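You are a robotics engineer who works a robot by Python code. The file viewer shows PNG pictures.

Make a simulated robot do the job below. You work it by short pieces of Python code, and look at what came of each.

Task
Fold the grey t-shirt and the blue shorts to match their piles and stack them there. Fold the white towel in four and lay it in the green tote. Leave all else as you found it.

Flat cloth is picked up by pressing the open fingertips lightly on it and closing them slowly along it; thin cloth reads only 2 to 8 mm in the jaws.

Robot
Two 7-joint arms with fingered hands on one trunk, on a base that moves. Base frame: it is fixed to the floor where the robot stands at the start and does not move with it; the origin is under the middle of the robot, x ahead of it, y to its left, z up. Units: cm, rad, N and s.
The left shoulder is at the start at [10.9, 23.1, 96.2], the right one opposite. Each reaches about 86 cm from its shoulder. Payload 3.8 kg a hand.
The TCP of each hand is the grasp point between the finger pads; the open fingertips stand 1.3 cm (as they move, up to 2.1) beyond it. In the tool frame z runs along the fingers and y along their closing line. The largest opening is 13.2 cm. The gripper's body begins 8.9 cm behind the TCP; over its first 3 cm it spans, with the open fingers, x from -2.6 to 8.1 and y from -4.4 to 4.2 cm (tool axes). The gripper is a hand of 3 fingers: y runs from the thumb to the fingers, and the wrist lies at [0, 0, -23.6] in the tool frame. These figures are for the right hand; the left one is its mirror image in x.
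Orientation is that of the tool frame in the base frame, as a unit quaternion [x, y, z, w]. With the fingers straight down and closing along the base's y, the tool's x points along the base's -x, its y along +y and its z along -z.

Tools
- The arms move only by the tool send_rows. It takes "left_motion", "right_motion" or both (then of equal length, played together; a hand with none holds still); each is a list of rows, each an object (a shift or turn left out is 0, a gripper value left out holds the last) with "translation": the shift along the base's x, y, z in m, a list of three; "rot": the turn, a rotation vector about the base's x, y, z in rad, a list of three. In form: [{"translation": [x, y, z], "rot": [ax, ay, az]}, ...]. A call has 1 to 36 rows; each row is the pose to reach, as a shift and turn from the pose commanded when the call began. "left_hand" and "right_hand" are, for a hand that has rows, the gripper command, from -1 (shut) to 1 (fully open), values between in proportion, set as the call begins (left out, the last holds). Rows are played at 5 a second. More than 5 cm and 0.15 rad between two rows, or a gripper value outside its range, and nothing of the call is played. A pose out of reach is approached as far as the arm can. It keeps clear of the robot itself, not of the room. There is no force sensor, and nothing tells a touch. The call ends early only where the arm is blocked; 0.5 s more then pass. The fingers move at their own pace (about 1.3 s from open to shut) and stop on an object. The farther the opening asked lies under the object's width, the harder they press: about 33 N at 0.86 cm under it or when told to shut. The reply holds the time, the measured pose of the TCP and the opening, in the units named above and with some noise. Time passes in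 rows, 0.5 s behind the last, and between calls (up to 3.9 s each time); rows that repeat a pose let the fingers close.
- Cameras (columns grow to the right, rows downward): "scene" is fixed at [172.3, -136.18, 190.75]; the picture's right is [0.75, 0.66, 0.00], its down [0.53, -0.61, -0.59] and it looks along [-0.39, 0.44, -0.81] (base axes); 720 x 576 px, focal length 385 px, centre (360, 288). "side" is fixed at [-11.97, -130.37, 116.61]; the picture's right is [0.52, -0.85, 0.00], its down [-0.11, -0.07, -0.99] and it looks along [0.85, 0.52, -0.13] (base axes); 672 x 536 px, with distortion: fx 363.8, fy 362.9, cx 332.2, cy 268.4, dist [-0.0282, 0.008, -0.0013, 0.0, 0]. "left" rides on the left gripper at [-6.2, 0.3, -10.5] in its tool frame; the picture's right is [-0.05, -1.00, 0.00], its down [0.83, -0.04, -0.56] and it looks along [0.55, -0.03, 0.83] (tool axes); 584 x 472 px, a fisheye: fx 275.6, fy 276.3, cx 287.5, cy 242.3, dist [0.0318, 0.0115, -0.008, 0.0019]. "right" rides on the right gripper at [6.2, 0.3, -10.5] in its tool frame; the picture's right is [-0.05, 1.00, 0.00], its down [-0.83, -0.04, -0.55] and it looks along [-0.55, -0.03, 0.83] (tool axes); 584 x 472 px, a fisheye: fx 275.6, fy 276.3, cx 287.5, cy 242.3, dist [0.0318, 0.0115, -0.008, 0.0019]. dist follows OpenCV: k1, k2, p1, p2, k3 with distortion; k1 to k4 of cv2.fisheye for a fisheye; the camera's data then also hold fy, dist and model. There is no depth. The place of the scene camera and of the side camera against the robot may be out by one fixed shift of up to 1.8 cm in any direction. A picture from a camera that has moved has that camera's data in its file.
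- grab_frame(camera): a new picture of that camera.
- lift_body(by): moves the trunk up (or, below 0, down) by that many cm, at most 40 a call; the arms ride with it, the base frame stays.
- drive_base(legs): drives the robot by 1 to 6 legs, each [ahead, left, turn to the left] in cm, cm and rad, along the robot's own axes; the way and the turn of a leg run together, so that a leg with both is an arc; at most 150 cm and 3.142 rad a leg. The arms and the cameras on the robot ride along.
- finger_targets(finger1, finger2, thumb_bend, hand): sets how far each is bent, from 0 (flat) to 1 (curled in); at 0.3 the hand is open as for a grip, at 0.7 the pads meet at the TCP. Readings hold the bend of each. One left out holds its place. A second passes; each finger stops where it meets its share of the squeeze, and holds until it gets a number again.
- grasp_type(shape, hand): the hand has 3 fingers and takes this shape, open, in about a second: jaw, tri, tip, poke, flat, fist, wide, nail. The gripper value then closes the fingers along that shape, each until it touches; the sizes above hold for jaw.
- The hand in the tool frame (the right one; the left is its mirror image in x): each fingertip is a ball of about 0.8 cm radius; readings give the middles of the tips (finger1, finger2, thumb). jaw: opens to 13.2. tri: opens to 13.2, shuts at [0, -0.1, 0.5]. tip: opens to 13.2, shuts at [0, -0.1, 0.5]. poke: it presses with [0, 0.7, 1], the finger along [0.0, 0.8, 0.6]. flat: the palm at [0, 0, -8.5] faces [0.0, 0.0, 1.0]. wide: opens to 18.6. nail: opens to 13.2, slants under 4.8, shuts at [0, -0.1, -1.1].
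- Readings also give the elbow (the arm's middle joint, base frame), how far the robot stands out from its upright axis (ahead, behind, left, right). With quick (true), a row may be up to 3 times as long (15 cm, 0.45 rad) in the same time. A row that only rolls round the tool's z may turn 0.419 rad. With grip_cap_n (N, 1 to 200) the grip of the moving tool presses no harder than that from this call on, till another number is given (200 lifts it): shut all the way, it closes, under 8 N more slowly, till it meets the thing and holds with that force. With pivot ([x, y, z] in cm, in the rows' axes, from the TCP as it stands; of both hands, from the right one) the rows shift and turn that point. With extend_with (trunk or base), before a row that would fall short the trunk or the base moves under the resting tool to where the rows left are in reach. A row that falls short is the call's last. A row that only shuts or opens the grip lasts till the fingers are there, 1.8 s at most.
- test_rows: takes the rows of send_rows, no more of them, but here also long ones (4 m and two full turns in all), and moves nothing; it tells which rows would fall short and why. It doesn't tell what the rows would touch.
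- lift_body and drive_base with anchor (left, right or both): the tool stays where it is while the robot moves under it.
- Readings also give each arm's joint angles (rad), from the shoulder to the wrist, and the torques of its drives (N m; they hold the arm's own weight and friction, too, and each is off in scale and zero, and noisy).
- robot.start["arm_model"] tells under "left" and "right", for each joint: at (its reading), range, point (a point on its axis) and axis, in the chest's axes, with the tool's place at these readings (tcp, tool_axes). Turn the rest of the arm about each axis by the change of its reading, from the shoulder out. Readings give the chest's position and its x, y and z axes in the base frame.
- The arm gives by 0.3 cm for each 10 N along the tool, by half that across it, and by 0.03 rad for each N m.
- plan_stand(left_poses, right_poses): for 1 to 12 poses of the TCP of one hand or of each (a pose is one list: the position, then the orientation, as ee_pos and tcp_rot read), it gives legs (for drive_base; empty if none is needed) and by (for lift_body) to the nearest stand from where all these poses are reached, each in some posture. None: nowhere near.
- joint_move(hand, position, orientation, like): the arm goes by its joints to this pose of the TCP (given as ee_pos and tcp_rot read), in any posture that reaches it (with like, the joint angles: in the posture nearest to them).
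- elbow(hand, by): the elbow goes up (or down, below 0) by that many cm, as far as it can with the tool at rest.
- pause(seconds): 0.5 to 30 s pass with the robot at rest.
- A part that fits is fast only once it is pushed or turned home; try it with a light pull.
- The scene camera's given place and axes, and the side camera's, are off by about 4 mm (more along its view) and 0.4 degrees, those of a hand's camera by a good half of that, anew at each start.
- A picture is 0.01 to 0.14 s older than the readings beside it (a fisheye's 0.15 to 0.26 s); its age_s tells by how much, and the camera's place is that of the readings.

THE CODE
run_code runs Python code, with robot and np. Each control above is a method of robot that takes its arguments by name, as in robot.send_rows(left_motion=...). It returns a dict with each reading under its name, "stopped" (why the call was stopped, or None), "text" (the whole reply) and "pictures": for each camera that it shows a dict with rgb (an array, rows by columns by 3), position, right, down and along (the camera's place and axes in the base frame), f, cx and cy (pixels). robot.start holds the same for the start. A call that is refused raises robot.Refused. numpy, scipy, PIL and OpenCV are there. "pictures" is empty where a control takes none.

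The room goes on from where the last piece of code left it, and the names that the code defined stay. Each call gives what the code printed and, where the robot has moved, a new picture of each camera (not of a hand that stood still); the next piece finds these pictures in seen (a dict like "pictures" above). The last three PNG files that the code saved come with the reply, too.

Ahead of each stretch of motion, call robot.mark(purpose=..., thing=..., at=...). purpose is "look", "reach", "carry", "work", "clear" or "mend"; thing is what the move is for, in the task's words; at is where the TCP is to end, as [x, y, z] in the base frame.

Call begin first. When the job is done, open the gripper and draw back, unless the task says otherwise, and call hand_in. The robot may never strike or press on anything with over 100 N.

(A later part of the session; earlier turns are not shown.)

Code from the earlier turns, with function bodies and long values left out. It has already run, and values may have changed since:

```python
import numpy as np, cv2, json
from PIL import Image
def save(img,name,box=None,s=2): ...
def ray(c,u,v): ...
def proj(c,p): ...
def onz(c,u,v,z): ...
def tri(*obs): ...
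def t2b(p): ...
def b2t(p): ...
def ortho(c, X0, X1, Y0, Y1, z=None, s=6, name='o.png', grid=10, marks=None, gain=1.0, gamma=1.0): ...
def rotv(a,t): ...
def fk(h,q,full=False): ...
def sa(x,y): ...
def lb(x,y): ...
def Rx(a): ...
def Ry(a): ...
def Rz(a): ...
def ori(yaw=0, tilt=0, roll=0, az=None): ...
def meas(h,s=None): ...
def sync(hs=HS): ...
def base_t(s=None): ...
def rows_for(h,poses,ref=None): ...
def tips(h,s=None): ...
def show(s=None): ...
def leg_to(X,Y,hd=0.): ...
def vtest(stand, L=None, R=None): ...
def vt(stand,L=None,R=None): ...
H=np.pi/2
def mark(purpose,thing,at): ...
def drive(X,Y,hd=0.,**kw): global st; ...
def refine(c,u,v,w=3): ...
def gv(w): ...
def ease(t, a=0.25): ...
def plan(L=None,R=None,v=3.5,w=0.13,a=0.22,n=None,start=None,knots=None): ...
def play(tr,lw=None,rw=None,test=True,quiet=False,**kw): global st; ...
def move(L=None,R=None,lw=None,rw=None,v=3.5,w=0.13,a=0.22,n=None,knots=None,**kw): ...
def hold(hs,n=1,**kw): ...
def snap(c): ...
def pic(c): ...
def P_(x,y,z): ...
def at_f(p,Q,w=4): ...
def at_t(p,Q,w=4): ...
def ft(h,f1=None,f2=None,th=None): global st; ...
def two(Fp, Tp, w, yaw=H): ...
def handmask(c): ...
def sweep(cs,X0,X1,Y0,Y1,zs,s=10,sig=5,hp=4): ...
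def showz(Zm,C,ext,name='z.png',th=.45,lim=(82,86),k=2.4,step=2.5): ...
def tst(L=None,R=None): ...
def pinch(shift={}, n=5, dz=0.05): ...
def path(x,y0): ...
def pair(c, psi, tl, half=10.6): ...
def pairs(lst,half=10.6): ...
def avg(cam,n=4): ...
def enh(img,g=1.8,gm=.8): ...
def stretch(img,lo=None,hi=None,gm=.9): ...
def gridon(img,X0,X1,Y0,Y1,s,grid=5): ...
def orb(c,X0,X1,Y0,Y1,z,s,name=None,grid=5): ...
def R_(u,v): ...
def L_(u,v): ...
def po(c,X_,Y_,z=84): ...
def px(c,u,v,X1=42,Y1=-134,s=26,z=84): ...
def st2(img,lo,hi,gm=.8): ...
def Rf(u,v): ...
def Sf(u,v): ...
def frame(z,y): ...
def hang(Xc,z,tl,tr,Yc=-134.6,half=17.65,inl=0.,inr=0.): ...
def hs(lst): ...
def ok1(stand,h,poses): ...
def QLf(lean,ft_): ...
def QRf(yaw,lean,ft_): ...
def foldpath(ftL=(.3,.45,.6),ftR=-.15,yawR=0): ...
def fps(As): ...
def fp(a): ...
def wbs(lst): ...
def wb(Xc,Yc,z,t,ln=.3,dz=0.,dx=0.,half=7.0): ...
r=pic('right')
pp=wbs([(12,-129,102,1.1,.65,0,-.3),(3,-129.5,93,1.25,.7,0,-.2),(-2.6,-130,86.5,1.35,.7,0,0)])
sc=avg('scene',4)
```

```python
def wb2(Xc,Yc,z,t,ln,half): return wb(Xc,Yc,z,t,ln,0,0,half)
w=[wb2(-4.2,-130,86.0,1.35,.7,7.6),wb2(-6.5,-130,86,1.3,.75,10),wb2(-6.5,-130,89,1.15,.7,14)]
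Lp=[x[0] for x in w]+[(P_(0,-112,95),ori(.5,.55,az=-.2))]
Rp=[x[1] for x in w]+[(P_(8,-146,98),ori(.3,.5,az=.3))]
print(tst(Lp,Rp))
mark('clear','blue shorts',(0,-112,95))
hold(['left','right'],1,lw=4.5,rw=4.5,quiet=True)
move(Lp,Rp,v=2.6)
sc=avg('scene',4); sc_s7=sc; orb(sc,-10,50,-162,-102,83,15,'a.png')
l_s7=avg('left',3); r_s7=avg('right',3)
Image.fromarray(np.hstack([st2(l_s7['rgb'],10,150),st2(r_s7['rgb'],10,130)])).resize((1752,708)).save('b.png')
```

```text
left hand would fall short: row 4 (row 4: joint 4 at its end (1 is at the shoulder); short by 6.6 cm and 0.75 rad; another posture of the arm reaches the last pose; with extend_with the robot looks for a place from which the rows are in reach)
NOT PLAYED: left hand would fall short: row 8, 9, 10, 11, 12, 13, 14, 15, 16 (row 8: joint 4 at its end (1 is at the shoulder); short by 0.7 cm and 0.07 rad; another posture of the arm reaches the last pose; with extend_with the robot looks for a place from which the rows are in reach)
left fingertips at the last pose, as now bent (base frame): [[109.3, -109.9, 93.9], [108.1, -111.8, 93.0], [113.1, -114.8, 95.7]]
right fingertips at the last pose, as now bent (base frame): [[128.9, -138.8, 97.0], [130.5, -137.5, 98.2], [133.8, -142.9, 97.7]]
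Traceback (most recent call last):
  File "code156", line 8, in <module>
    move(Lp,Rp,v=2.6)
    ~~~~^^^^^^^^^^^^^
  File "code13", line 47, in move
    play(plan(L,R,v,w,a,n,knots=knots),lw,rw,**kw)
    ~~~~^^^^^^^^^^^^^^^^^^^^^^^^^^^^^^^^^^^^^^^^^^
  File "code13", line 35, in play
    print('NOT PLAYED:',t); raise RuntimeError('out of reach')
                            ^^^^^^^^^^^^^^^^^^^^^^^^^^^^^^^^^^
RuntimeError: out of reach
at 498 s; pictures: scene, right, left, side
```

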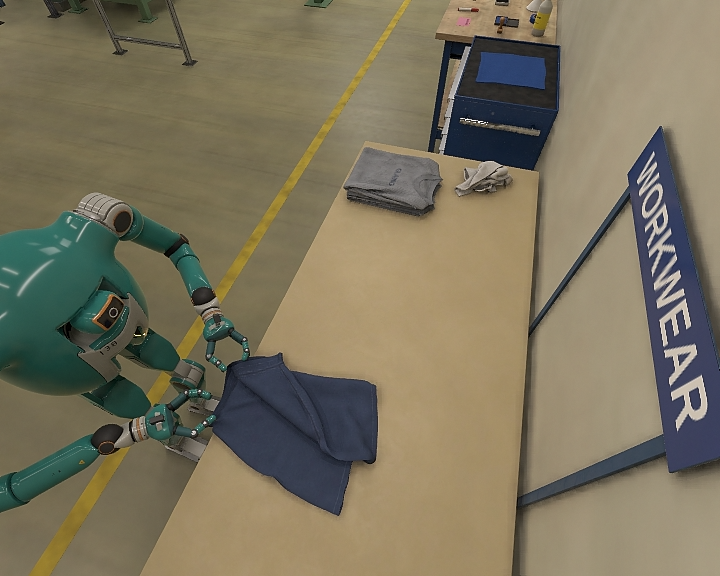

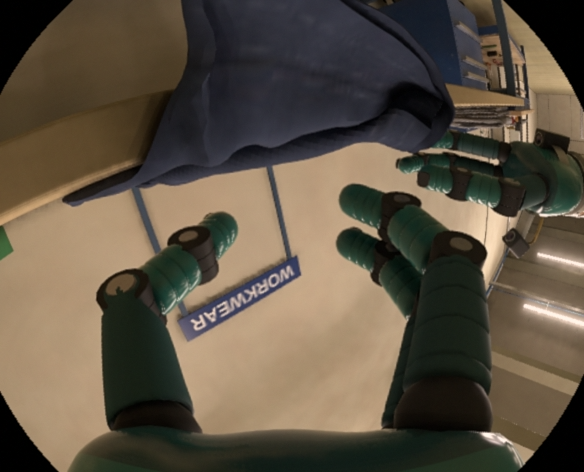

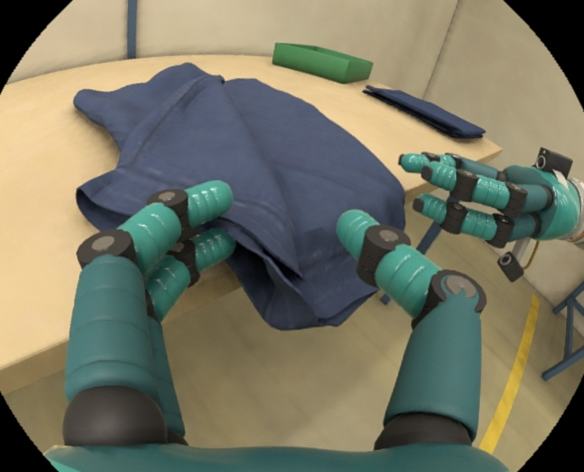

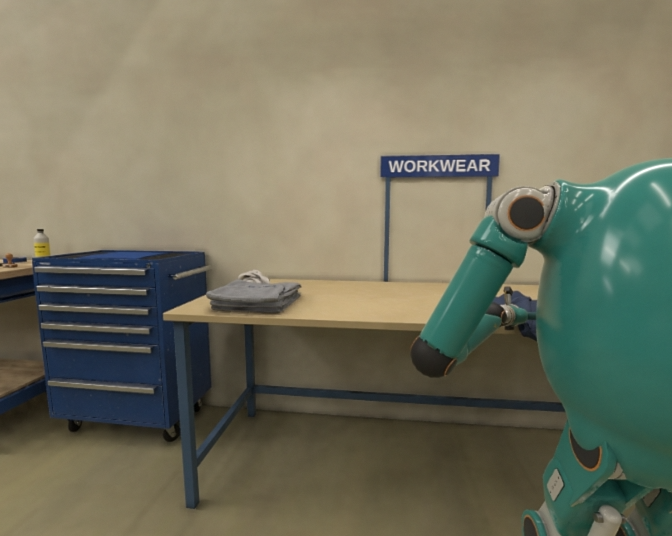

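```python
QL1=ori(-1.2,.1,az=-1.2-H)
QRh=ori(0,.35,az=0)
def tp(Lp=None,Rp=None,**k):
    tr=plan(Lp,Rp,**k); N=len(next(iter(tr.values()))); idx=np.unique(np.linspace(0,N-1,min(N,36)).round().astype(int))
    t=robot.test_rows(**{h+'_motion':rows_for(h,[x[i] for i in idx]) for h,x in tr.items()})['text']
    return N,'\n'.join(l for l in t.split('\n') if 'fingertips' not in l)
c=[ [(P_(0,-121,92),wb(0,0,0,1.2,.7)[0][1]),(P_(6,-118,99),wb(0,0,0,.8,.5)[0][1]),(P_(-2,-114,98),ori(-.8,.15,az=-.5))],
    [(P_(2,-122,93),wb(0,0,0,1.1,.8)[0][1]),(P_(8,-120,99),wb(0,0,0,.5,.6)[0][1]),(P_(-2,-114,98),ori(-.8,.15,az=-.5))],
    [(P_(-1,-121,92),wb(0,0,0,1.0,.8)[0][1]),(P_(-1,-118,97),wb(0,0,0,.4,.6)[0][1]),(P_(-4,-114,96),ori(-.8,.15,az=-1.5))]]
for Lp in c: print(tp(Lp))
print(robot.start.keys())
```

```text
(17, 'every row is in reach')
(19, 'every row is in reach')
(19, 'every row is in reach')
dict_keys(['stopped', 'text', 'clock', 'left_ee_pos', 'left_tcp_rot', 'left_width', 'left_shape', 'left_bend', 'left_fingertips', 'left_joint angles', 'left_joint torques', 'left_elbow', 'right_ee_pos', 'right_tcp_rot', 'right_width', 'right_shape', 'right_bend', 'right_fingertips', 'right_joint angles', 'right_joint torques', 'right_elbow', 'trunk travel left (down, up)', 'robot x, y, heading', 'stands out', 'chest position', 'chest axes', 'pictures', 'arm_model'])
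at 500 s; pictures: scene, side
```

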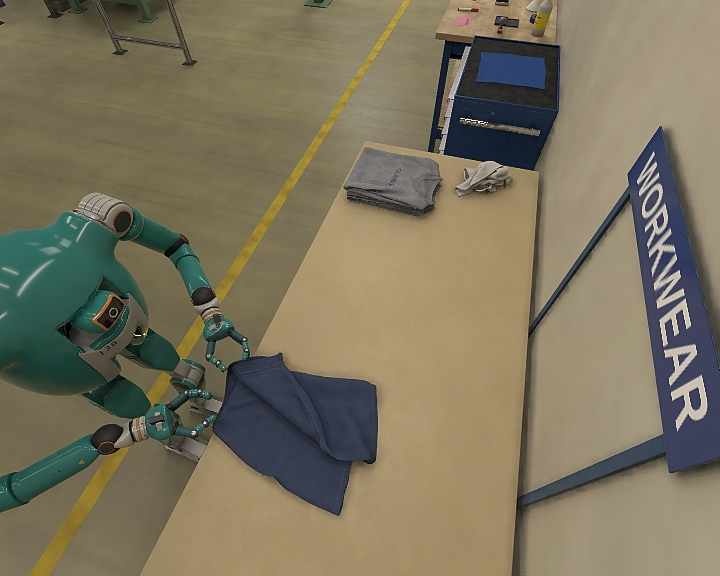

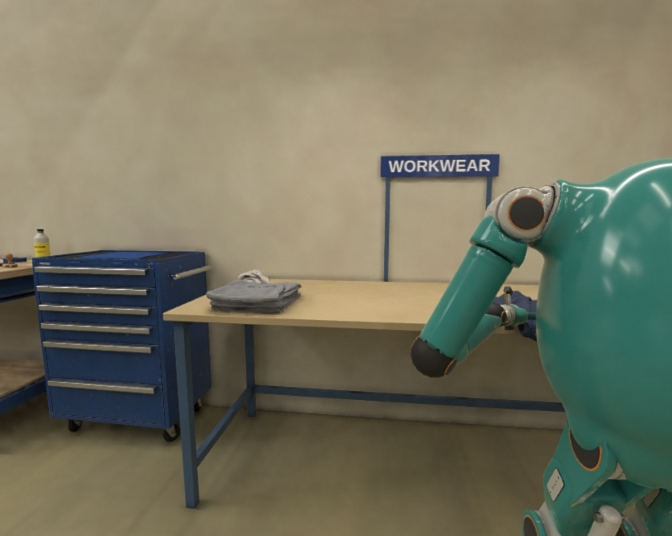

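```python
Lp=[(P_(-1,-121,92),wb(0,0,0,1.0,.8)[0][1]),(P_(-3,-118,97),wb(0,0,0,.4,.6)[0][1]),(P_(-9.5,-114,94),ori(-1.1,.1,az=-1.1-H))]
Rp=[(P_(-2.5,-138,93),wb(0,0,0,1.1,.7)[1][1]),(P_(9,-139,98),wb(0,0,0,.7,.45)[1][1]),(P_(22,-139,95),Rx(.1)@ori(0,.3,az=0))]
print(tp(Lp,Rp))
mark('reach','blue shorts',(8.5,-114.7,84))
move(Lp,Rp,lw=4,rw=4,quiet=True)
drive(-26,-129,0)
sc=avg('scene',4); sc_s7=sc; orb(sc,-10,50,-162,-102,83,15,'a.png')
l_s7=avg('left',3); r_s7=avg('right',3)
Image.fromarray(np.hstack([st2(l_s7['rgb'],10,150),st2(r_s7['rgb'],10,130)])).resize((1752,708)).save('b.png')
```

```text
(22, 'every row is in reach')
t 506.9 stopped None base [ -26.88 -128.45    0.  ] chest z 116.69
  left p [   8.46 -113.69   94.1 ] err [0. 0. 0.] rerr 0.000 w 3.95 tipz [93.3  93.32 93.99] 
     q [ 1.29  1.02 -0.9   2.18 -1.54  1.72 -1.27] tau [12.43  5.67  6.06  0.18 -0.02 -0.07 -0.12] elb [  2.29 -84.65 112.69]
  right p [  40.22 -138.44   95.15] err [0. 0. 0.] rerr 0.000 w 4.08 tipz [94.69 95.32 94.49] 
     q [ 1.51  0.55 -0.84  1.04  1.09 -1.49 -0.85] tau [17.37  5.66  6.3   3.33 -0.29  0.25  0.01] elb [   9.35 -157.72  112.24]
at 507 s; pictures: scene, right, left, side, a.png, b.png
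```

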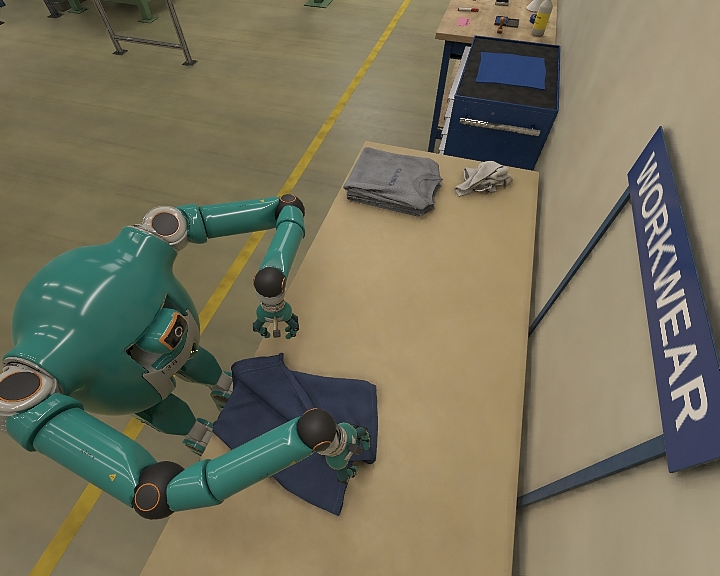

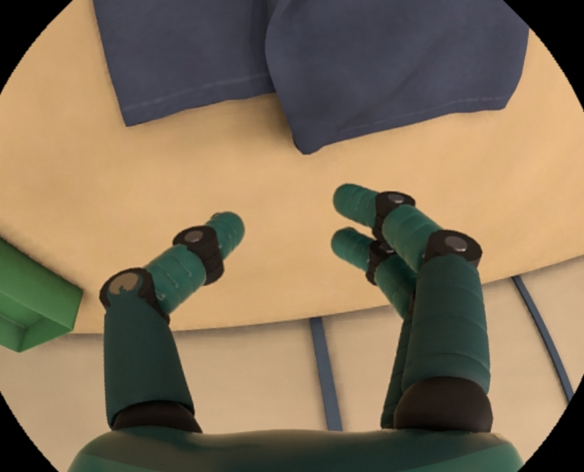

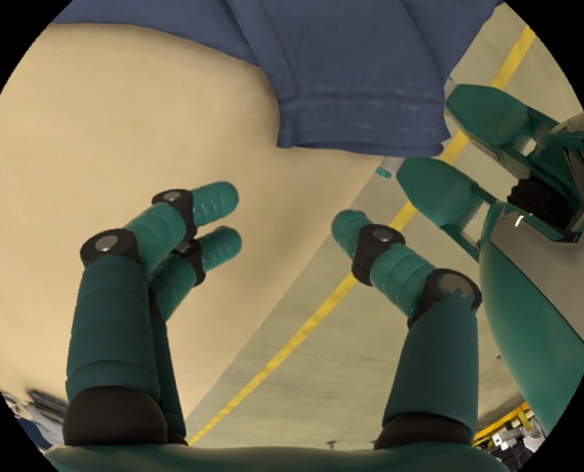

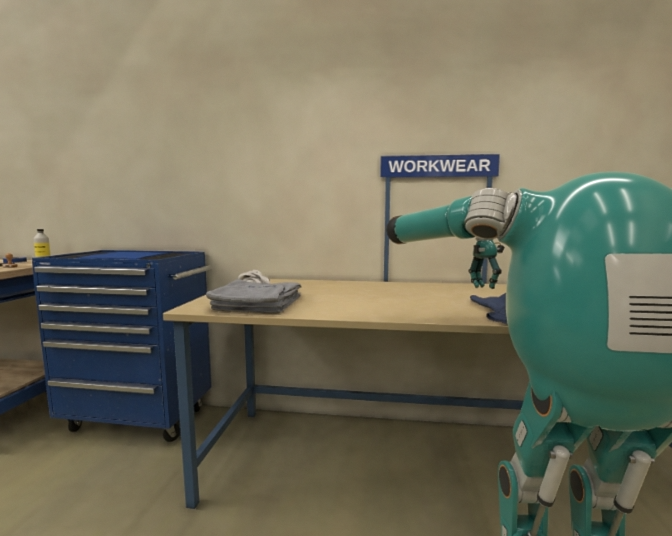

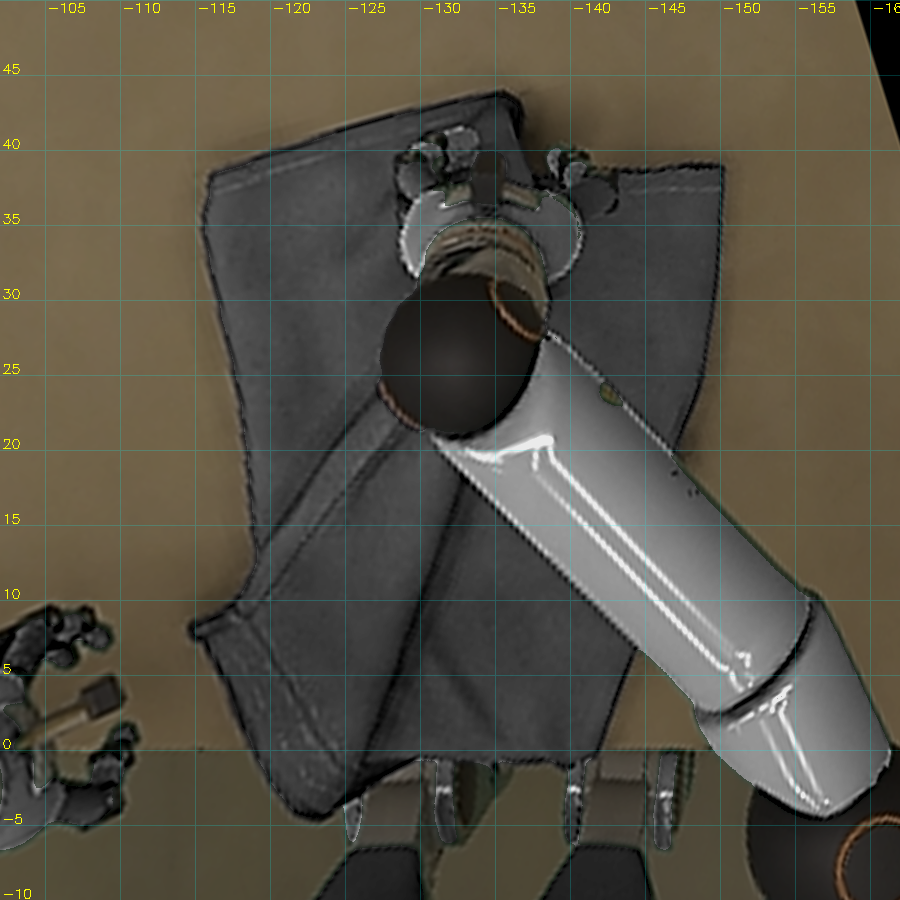

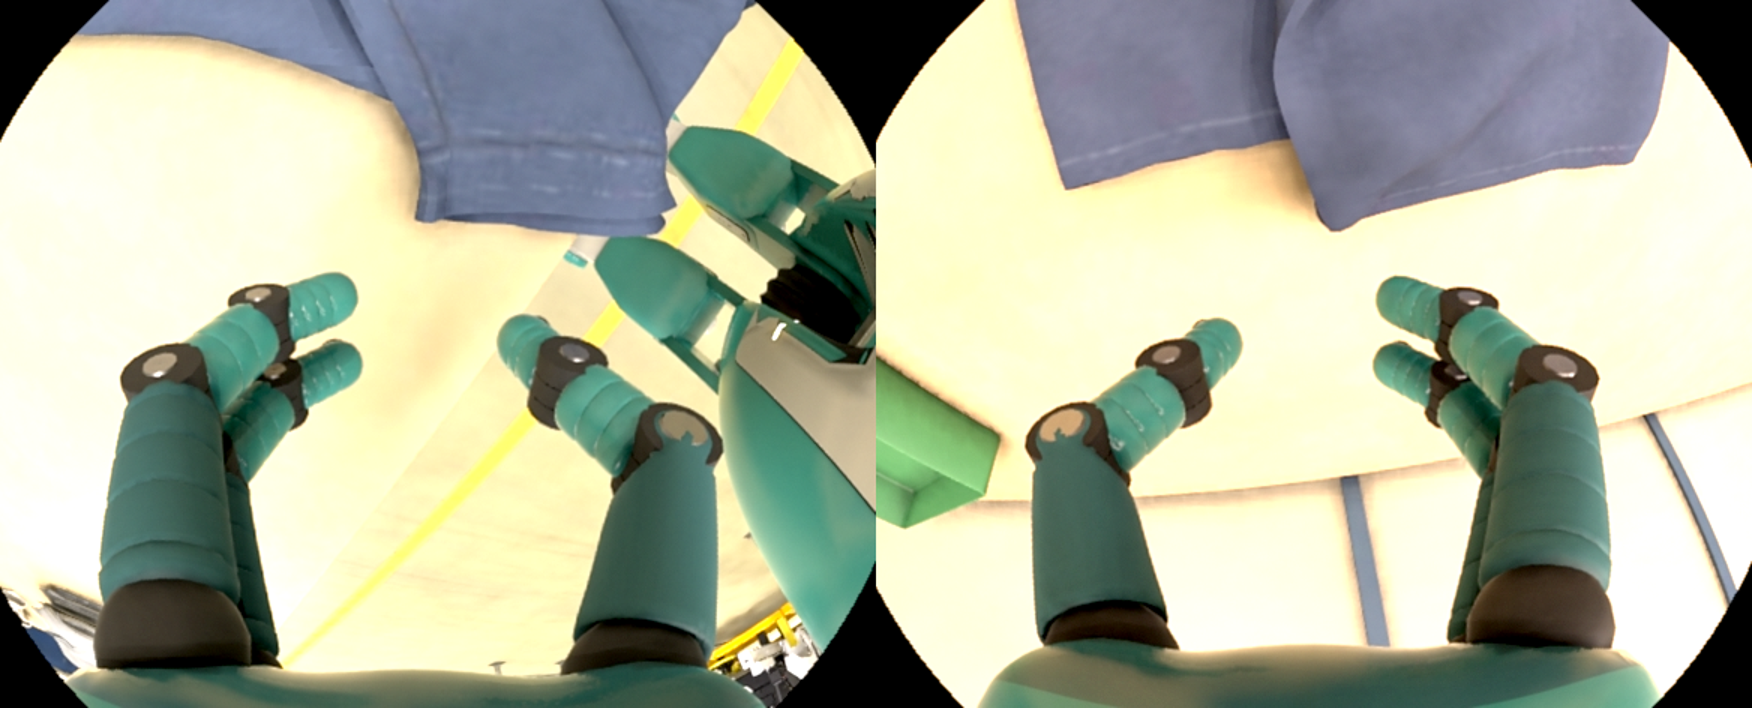

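```python
import inspect
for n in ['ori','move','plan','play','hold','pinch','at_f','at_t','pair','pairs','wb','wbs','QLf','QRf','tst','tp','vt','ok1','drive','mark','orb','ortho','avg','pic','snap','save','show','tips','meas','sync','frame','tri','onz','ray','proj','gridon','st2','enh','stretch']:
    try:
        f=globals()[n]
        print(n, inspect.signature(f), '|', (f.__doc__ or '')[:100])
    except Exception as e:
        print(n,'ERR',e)
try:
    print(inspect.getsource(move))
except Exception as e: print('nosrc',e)
show()
```

```text
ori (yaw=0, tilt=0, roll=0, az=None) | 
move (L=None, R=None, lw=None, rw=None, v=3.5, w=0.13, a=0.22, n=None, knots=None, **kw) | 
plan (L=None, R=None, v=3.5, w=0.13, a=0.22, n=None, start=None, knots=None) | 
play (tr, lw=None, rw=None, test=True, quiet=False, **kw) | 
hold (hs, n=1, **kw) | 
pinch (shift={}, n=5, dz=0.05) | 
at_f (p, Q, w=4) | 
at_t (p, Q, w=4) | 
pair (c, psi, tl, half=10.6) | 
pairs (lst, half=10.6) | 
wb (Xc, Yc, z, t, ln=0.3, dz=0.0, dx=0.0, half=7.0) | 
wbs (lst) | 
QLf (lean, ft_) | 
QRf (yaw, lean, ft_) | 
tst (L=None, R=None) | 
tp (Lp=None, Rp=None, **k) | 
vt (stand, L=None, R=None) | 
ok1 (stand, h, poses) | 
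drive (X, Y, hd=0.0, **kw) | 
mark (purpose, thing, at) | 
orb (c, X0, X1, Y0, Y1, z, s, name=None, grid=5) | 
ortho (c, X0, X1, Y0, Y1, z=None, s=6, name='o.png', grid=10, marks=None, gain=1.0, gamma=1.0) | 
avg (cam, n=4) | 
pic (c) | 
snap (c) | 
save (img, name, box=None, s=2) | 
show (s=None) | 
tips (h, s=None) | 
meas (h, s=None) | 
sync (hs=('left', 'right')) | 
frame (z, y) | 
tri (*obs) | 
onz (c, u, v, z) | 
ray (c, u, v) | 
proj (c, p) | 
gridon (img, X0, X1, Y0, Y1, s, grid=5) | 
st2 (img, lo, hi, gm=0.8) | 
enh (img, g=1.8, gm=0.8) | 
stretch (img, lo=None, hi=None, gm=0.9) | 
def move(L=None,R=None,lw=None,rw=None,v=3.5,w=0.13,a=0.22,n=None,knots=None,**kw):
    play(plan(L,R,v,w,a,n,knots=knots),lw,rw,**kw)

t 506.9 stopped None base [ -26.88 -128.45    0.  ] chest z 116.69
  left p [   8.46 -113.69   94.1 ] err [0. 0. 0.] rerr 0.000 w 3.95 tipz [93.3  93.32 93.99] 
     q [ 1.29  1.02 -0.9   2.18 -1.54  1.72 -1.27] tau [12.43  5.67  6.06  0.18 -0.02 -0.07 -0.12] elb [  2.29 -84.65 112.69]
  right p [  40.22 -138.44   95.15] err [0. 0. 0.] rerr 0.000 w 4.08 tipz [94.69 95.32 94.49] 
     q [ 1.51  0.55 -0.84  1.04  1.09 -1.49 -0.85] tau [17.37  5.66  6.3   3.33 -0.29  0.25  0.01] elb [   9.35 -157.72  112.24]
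at 507 s; pictures: none, as the robot has not moved
```

```python
sc=avg('scene',4); lc=avg('left',3); rc=avg('right',3)
a=orb(sc,-15,55,-165,-100,82.6,10,'a.png')
save(stretch(lc['rgb']),'b.png',s=2); save(stretch(rc['rgb']),'c.png',s=2)
```

```text
at 507 s; pictures: a.png, b.png, c.png
```

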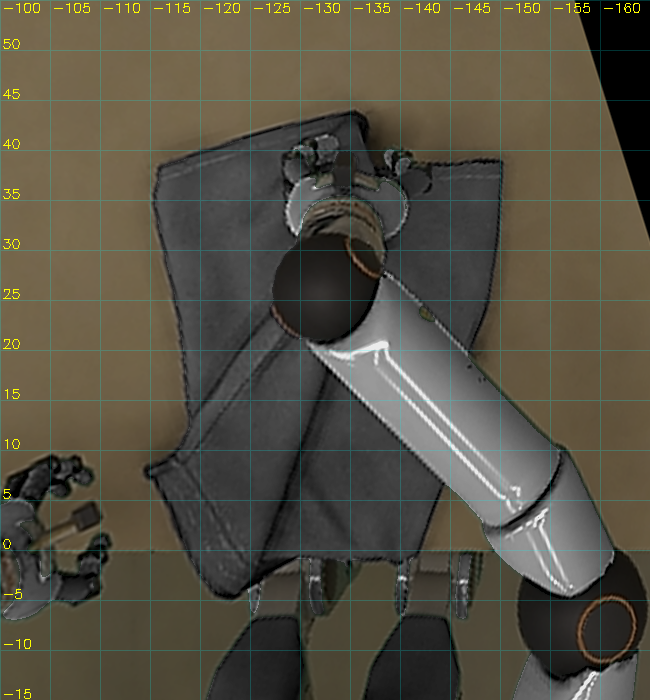

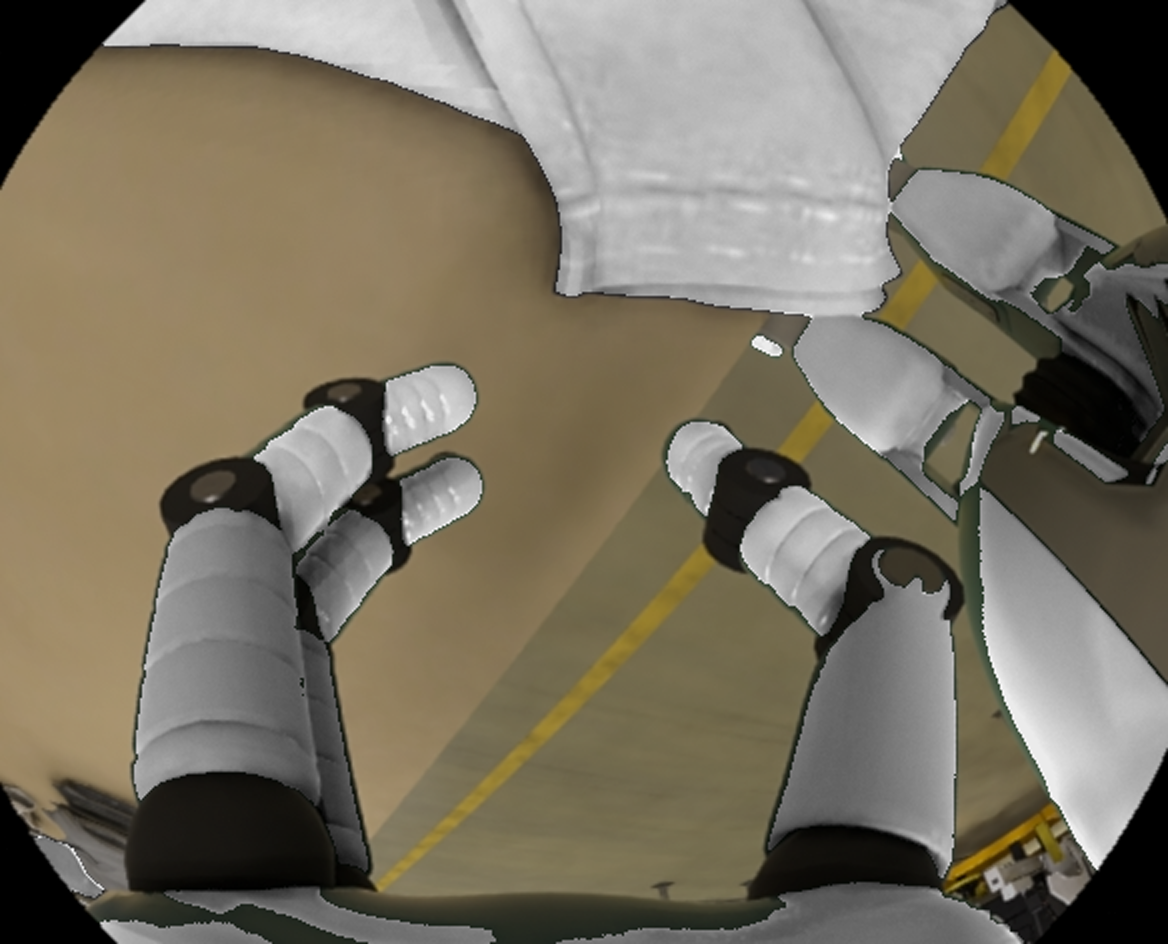

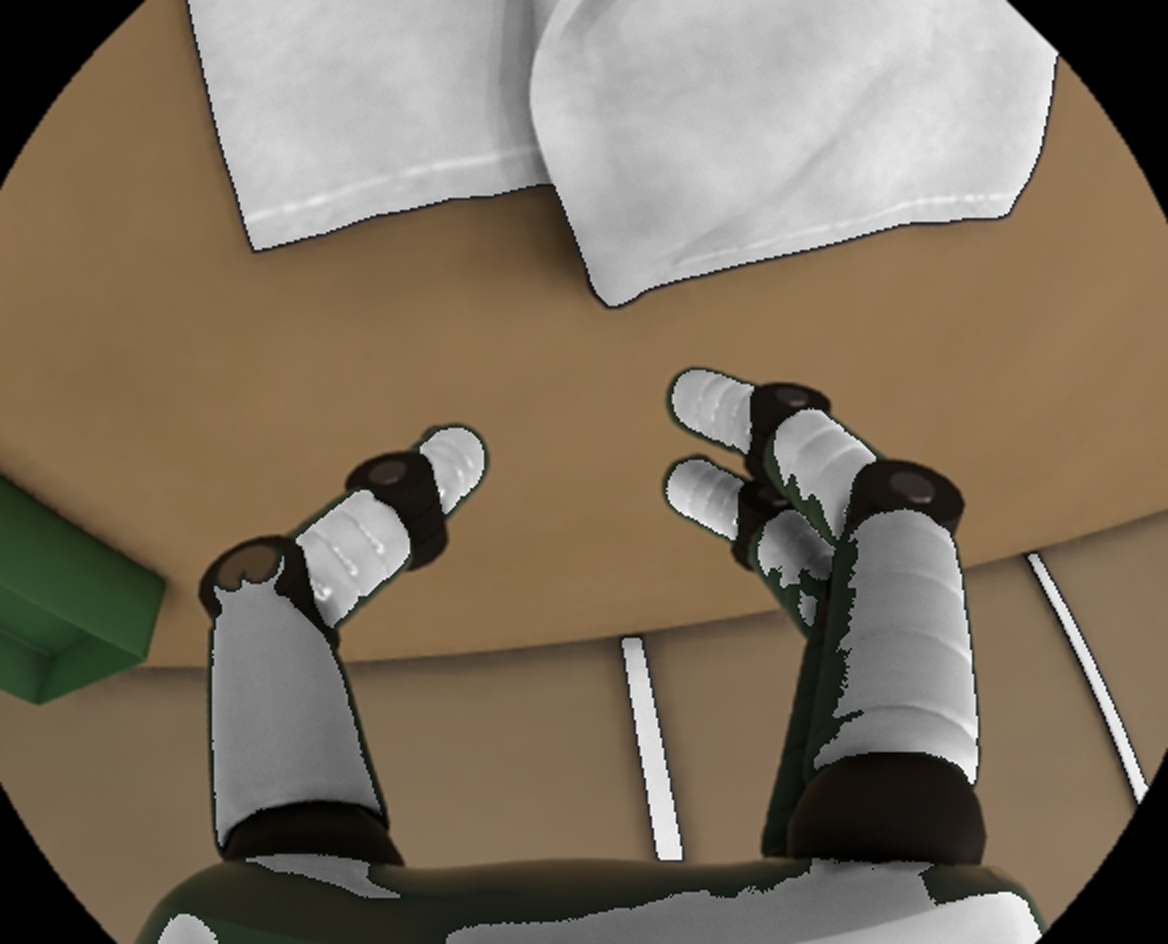

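```python
def sco(Xo,Yo,z=82.6,c=None):
    c=c or sc
    u,v=proj(c,t2b(P_(Xo,Yo,z))); return (c,u,v)
def T3(*obs):
    p,e=tri(*obs); return b2t(p).round(2),np.round(e,2)
print('waist corner',T3(sco(8.0,-114.4),(lc,278,146.5)))
print('band centre',T3(sco(-4.9,-123),(lc,432,158)))
print('side edge pt',T3(sco(12,-118.6),(lc,261,67)))
print('hem corner',T3(sco(43.7,-135.8),(rc,306,153)))
print('inner hem',T3(sco(38.4,-115.8),(rc,504,107)))
print('bottom corner',T3(sco(38.9,-150.2),(rc,127.5,125)))
save(enh(rc['rgb']),'c.png',box=(80,0,560,260),s=3)
save(enh(lc['rgb']),'b.png',box=(160,0,560,260),s=3)
sd=avg('side',4)
uv=proj(sd,t2b(P_(0,-130,80))); print(uv)
u,v=uv.astype(int)
save(enh(sd['rgb']),'a.png',box=(u-90,v-70,u+90,v+60),s=6)
```

```text
waist corner (array([   8.85, -115.09,   84.59]), array([0.17, 0.17]))
band centre (array([  -6.88, -121.65,   78.72]), array([0.11, 0.11]))
side edge pt (array([  12.74, -119.38,   84.8 ]), array([0.04, 0.04]))
hem corner (array([  43.73, -135.81,   83.52]), array([0.17, 0.17]))
inner hem (array([  38.64, -116.4 ,   83.88]), array([0.17, 0.17]))
bottom corner (array([  38.99, -150.1 ,   82.45]), array([0.13, 0.13]))
[539.97 334.72]
at 507 s; pictures: c.png, b.png, a.png
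```

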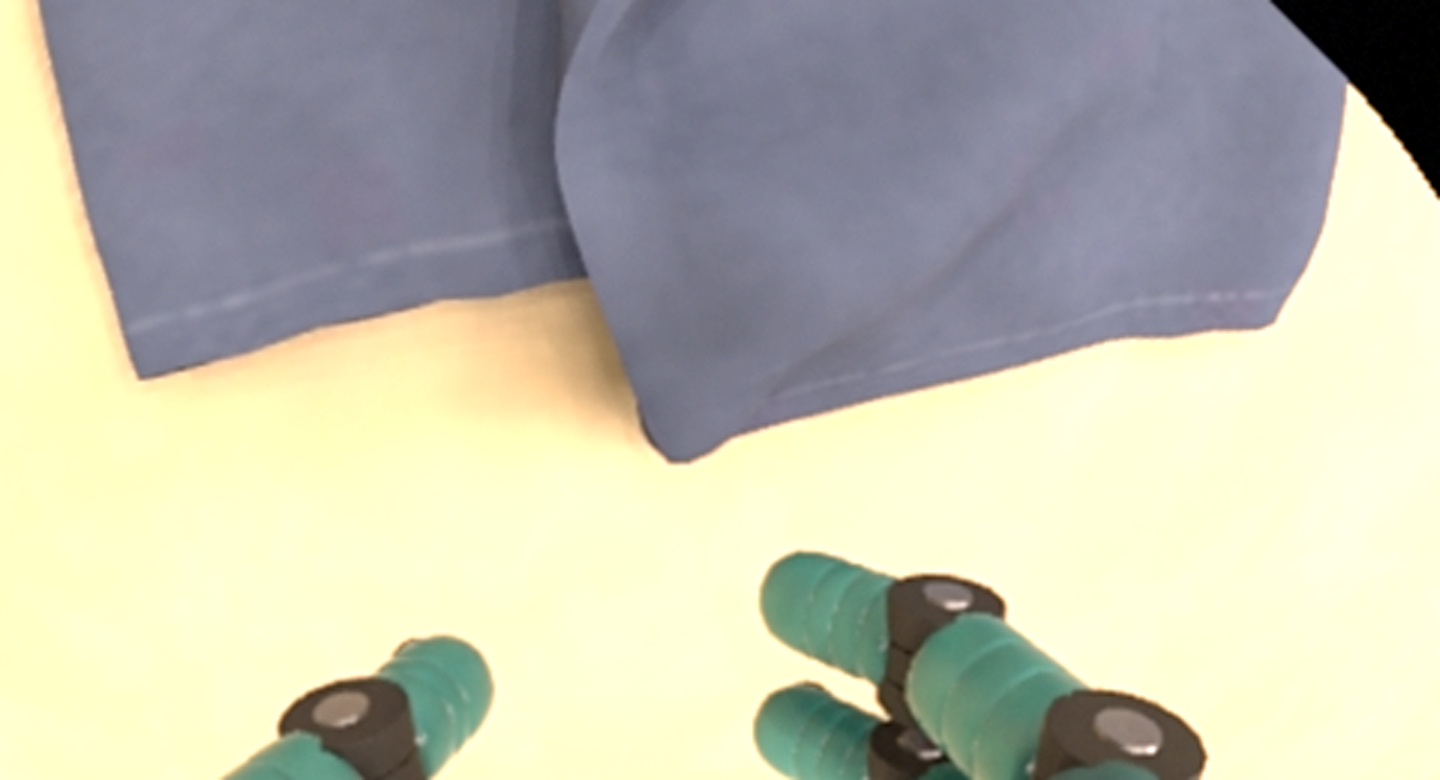

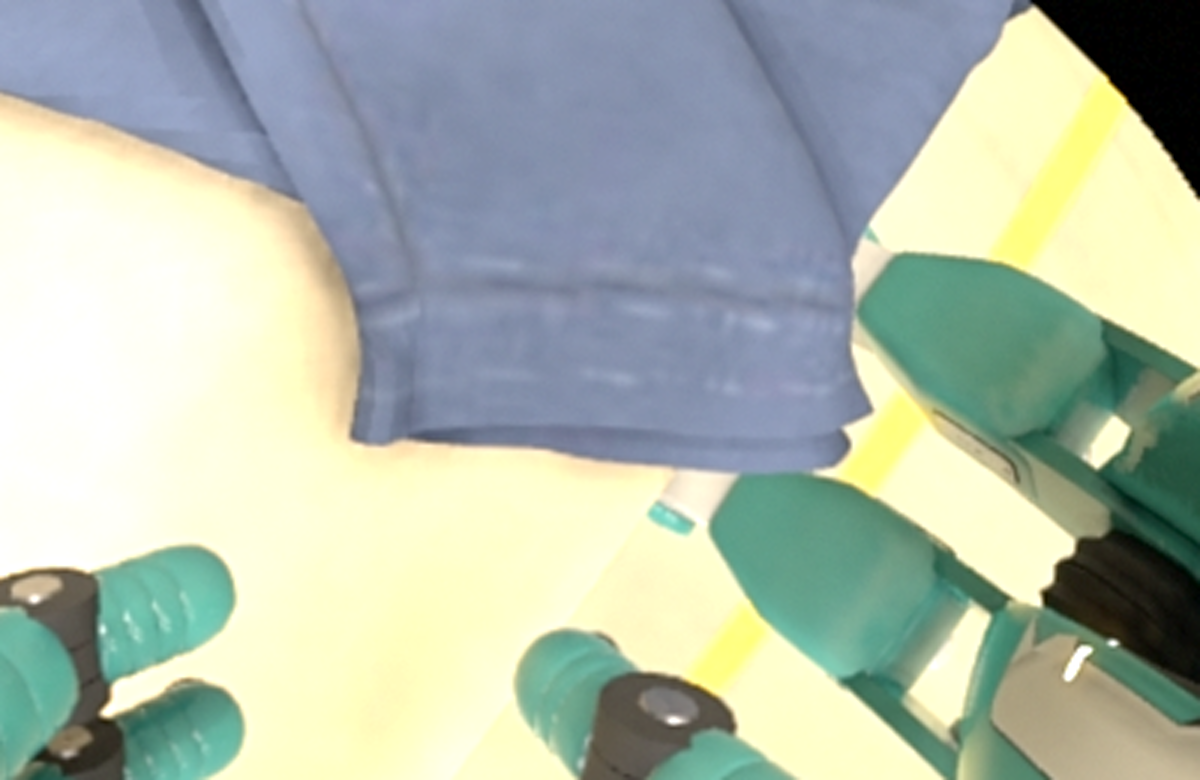

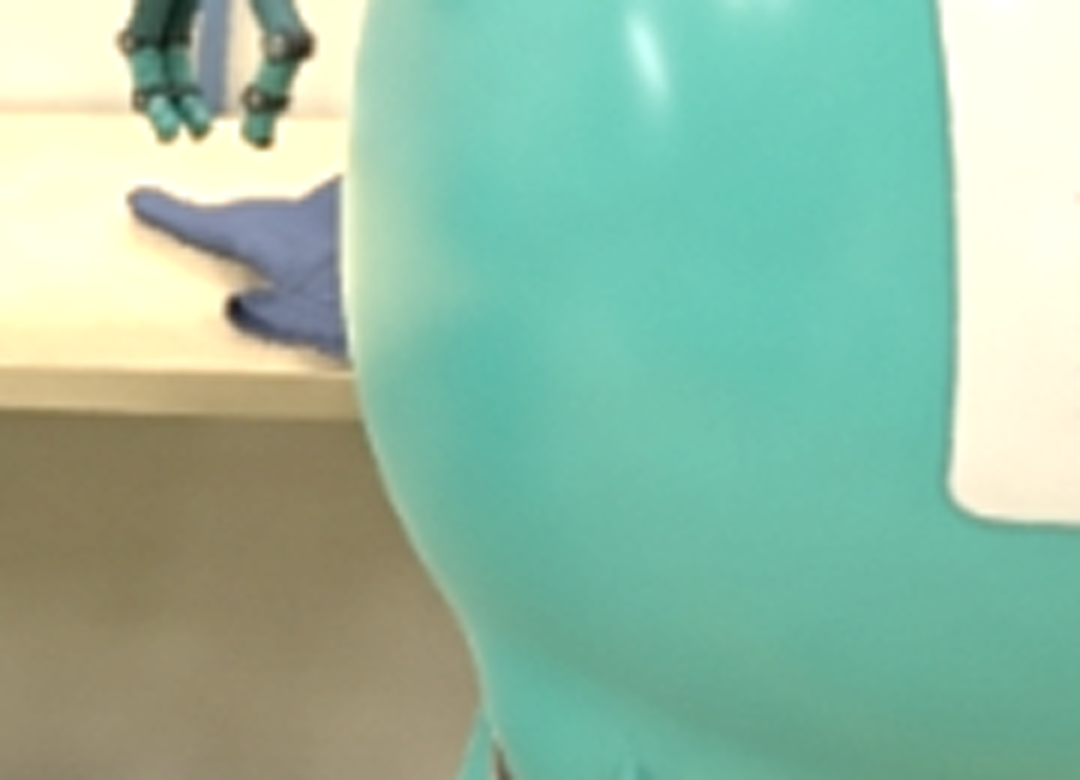

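```python
a=ortho(lc,-8,22,-135,-105,z=84.6,s=26,name=None,grid=0,gain=1.6,gamma=.85); a=gridon(a,-8,22,-135,-105,26,2)
b=ortho(lc,-8,22,-135,-105,z=82.5,s=26,name=None,grid=0,gain=1.6,gamma=.85); b=gridon(b,-8,22,-135,-105,26,2)
Image.fromarray(np.hstack([a,b])).save('a.png')
print(tips('left'))
```

```text
[[  11.46 -113.53   93.3 ]
 [  10.37 -111.34   93.32]
 [   5.78 -115.03   93.99]]
at 507 s; pictures: a.png
```

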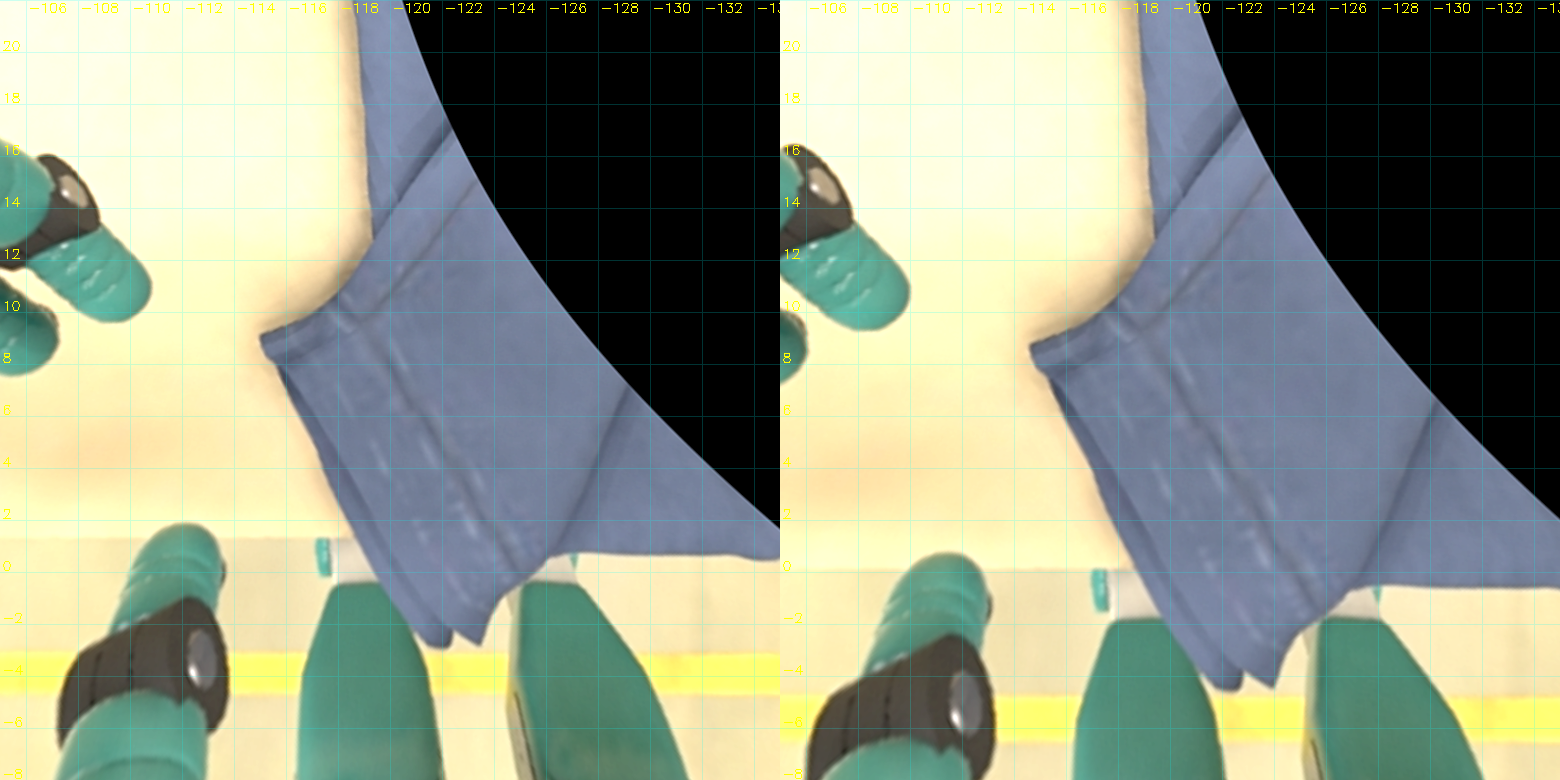

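```python
Qg=ori(-1.04,.04,az=-1.04-H)
g=at_f((11.3,-115.9,83.1),Qg)
print(g[0], g[0]+Qg@np.array([0,-2.9,.43]))
path=[(P_(7.0,-122,93),ori(-.8,0)),(P_(0,-132,95),ori(-.4,0)),(P_(-5.5,-138.6,87),ori(-.15,0)),(P_(-6,-139,83.5),ori(-.15,0))]
print(tst(L=[g]+path))
mark('reach','blue shorts',g[0])
move(L=[g],v=2.5,lw=4)
print(tips('left'))
save(enh(pic('left')['rgb'],1.5),'a.png',box=(140,40,480,340),s=3)
```

```text
[   8.86 -117.33   83.71] [   6.35 -118.81   83.4 ]
every row is in reach
t 508.6 stopped None base [ -26.87 -128.44    0.  ] chest z 116.69
  left p [   9.02 -117.41   83.55] err [ 0.15 -0.08 -0.16] rerr 0.003 w 3.95 tipz [82.91 82.94 83.26] 
     q [ 1.18  0.85 -1.09  2.1  -1.88  1.62 -1.18] tau [11.36  5.01  5.59  1.37 -0.04 -0.27 -0.14] elb [  2.87 -87.91 106.32]
  right p [  40.27 -138.43   95.13] err [ 0.05  0.01 -0.02] rerr 0.000 w 4.08 tipz [94.67 95.3  94.47] 
     q [ 1.51  0.55 -0.84  1.04  1.09 -1.49 -0.85] tau [16.83  4.95  6.51  3.3  -0.25  0.39 -0.13] elb [   9.62 -157.8   112.53]
[[  12.04 -117.07   82.91]
 [  10.84 -114.95   82.94]
 [   6.42 -118.88   83.26]]
at 509 s; pictures: scene, left, side, a.png
```

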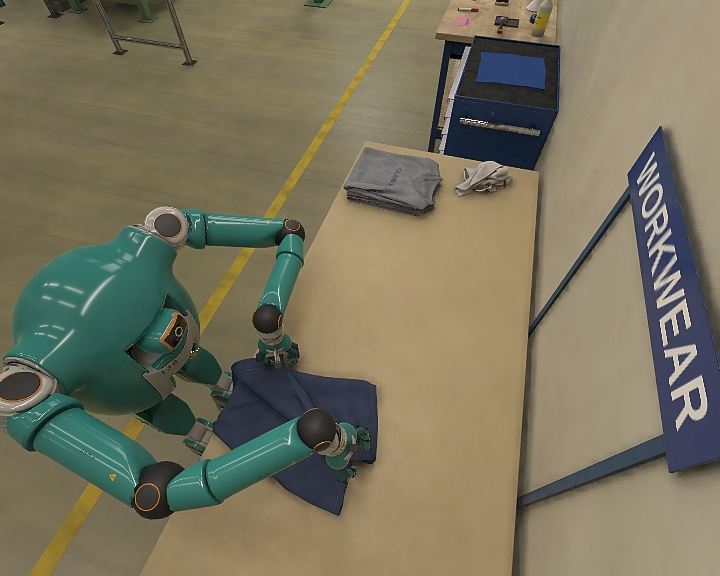

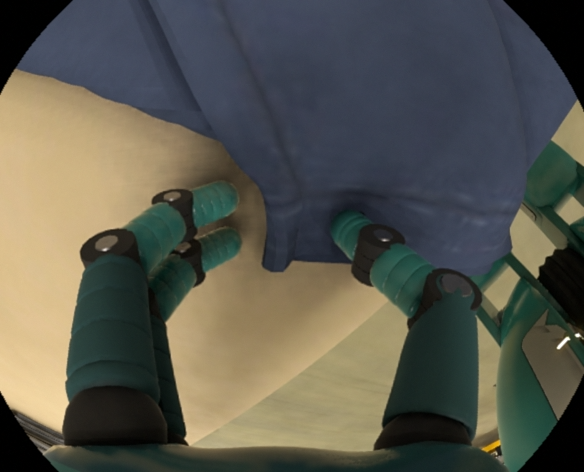

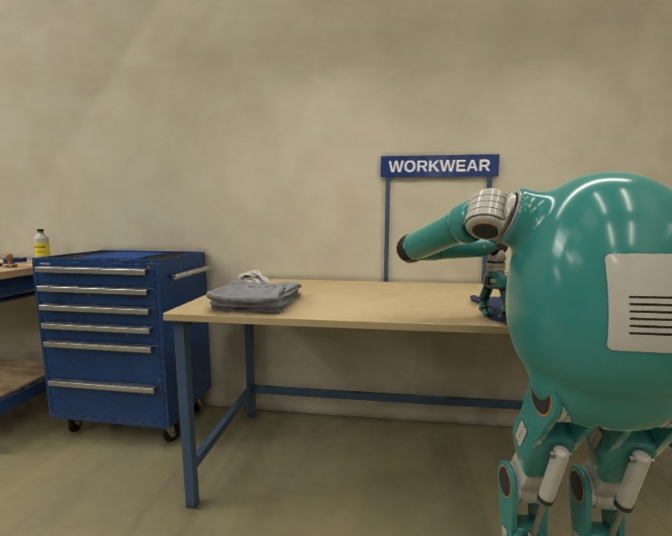

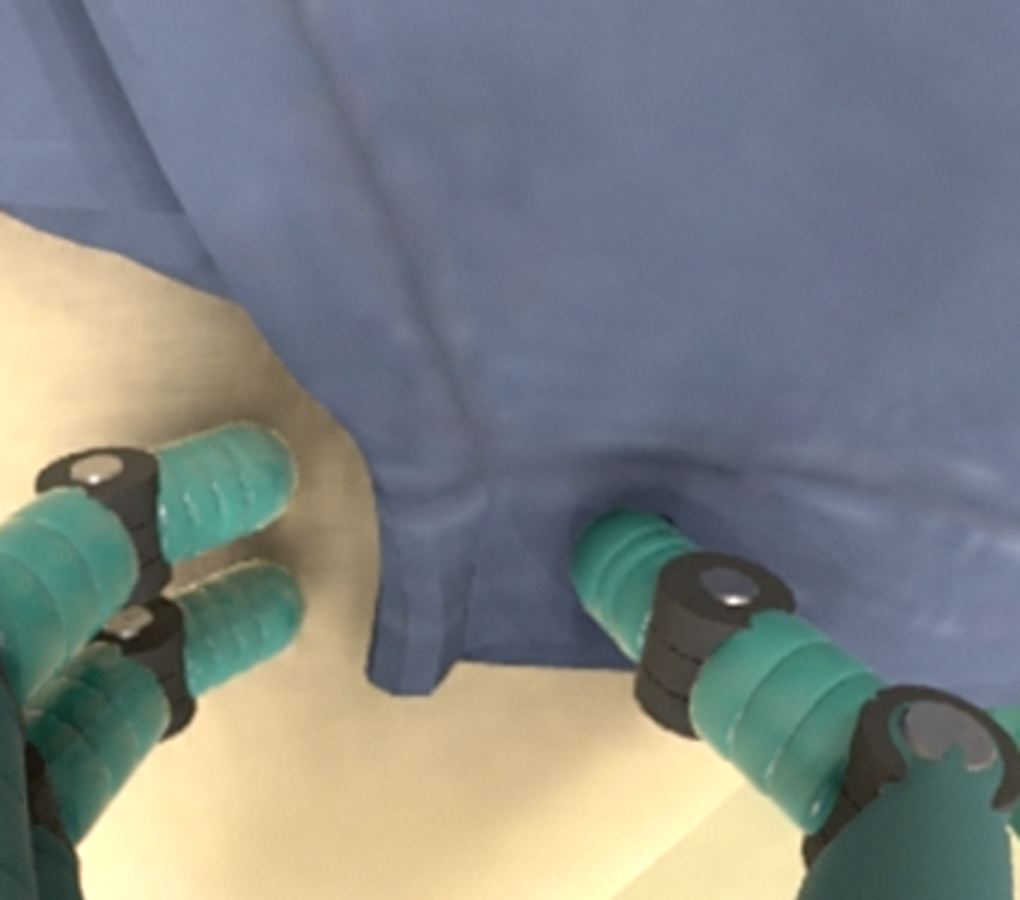

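```python
mark('work','blue shorts',(-6,-139,83.5))
pinch({'left':(-1.3,-.78,0)},n=5,dz=.1)
move(L=[(P_(6.5,-119.5,88),ori(-.95,0)),(P_(3.5,-125,94),ori(-.65,0))],v=3)
save(enh(pic('left')['rgb'],1.5),'a.png',box=(100,40,520,400),s=2.5)
orb(pic('scene'),-15,55,-165,-100,82.6,10,'b.png');
```

```text
[0.3]
t 510.9 stopped None base [ -26.86 -128.44    0.  ] chest z 116.63
  left p [   7.8  -118.16   83.66] err [ 0.24 -0.04 -0.15] rerr 0.003 w 0.03 tipz [83.   82.92 83.2 ] 
     q [ 1.18  0.83 -1.1   2.14 -1.88  1.63 -1.13] tau [11.69  4.88  5.49  1.51  0.09 -0.11 -0.11] elb [  3.05 -88.2  105.85]
  right p [  40.33 -138.4    95.09] err [ 0.11  0.04 -0.06] rerr 0.002 w 4.08 tipz [94.63 95.26 94.43] 
     q [ 1.51  0.55 -0.84  1.04  1.09 -1.49 -0.85] tau [17.4   5.58  6.68  3.07 -0.25  0.29 -0.08] elb [   9.62 -157.8   112.53]
t 512.8 stopped None base [ -26.87 -128.44    0.  ] chest z 116.65
  left p [   3.77 -125.05   94.1 ] err [ 0.27 -0.05  0.1 ] rerr 0.003 w 0.03 tipz [93.52 93.45 93.62] 
     q [ 1.53  0.68 -1.12  2.23 -1.63  1.71 -0.39] tau [12.62  4.05  5.9  -0.09 -0.12 -0.08 -0.12] elb [  8.42 -95.65 113.99]
  right p [  40.35 -138.4    95.19] err [0.14 0.04 0.04] rerr 0.000 w 4.08 tipz [94.73 95.36 94.53] 
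     q [ 1.51  0.55 -0.84  1.04  1.09 -1.49 -0.85] tau [16.27  5.04  6.56  3.32 -0.28  0.39 -0.1 ] elb [   9.62 -157.8   112.53]
at 514 s; pictures: scene, left, side, a.png, b.png
```

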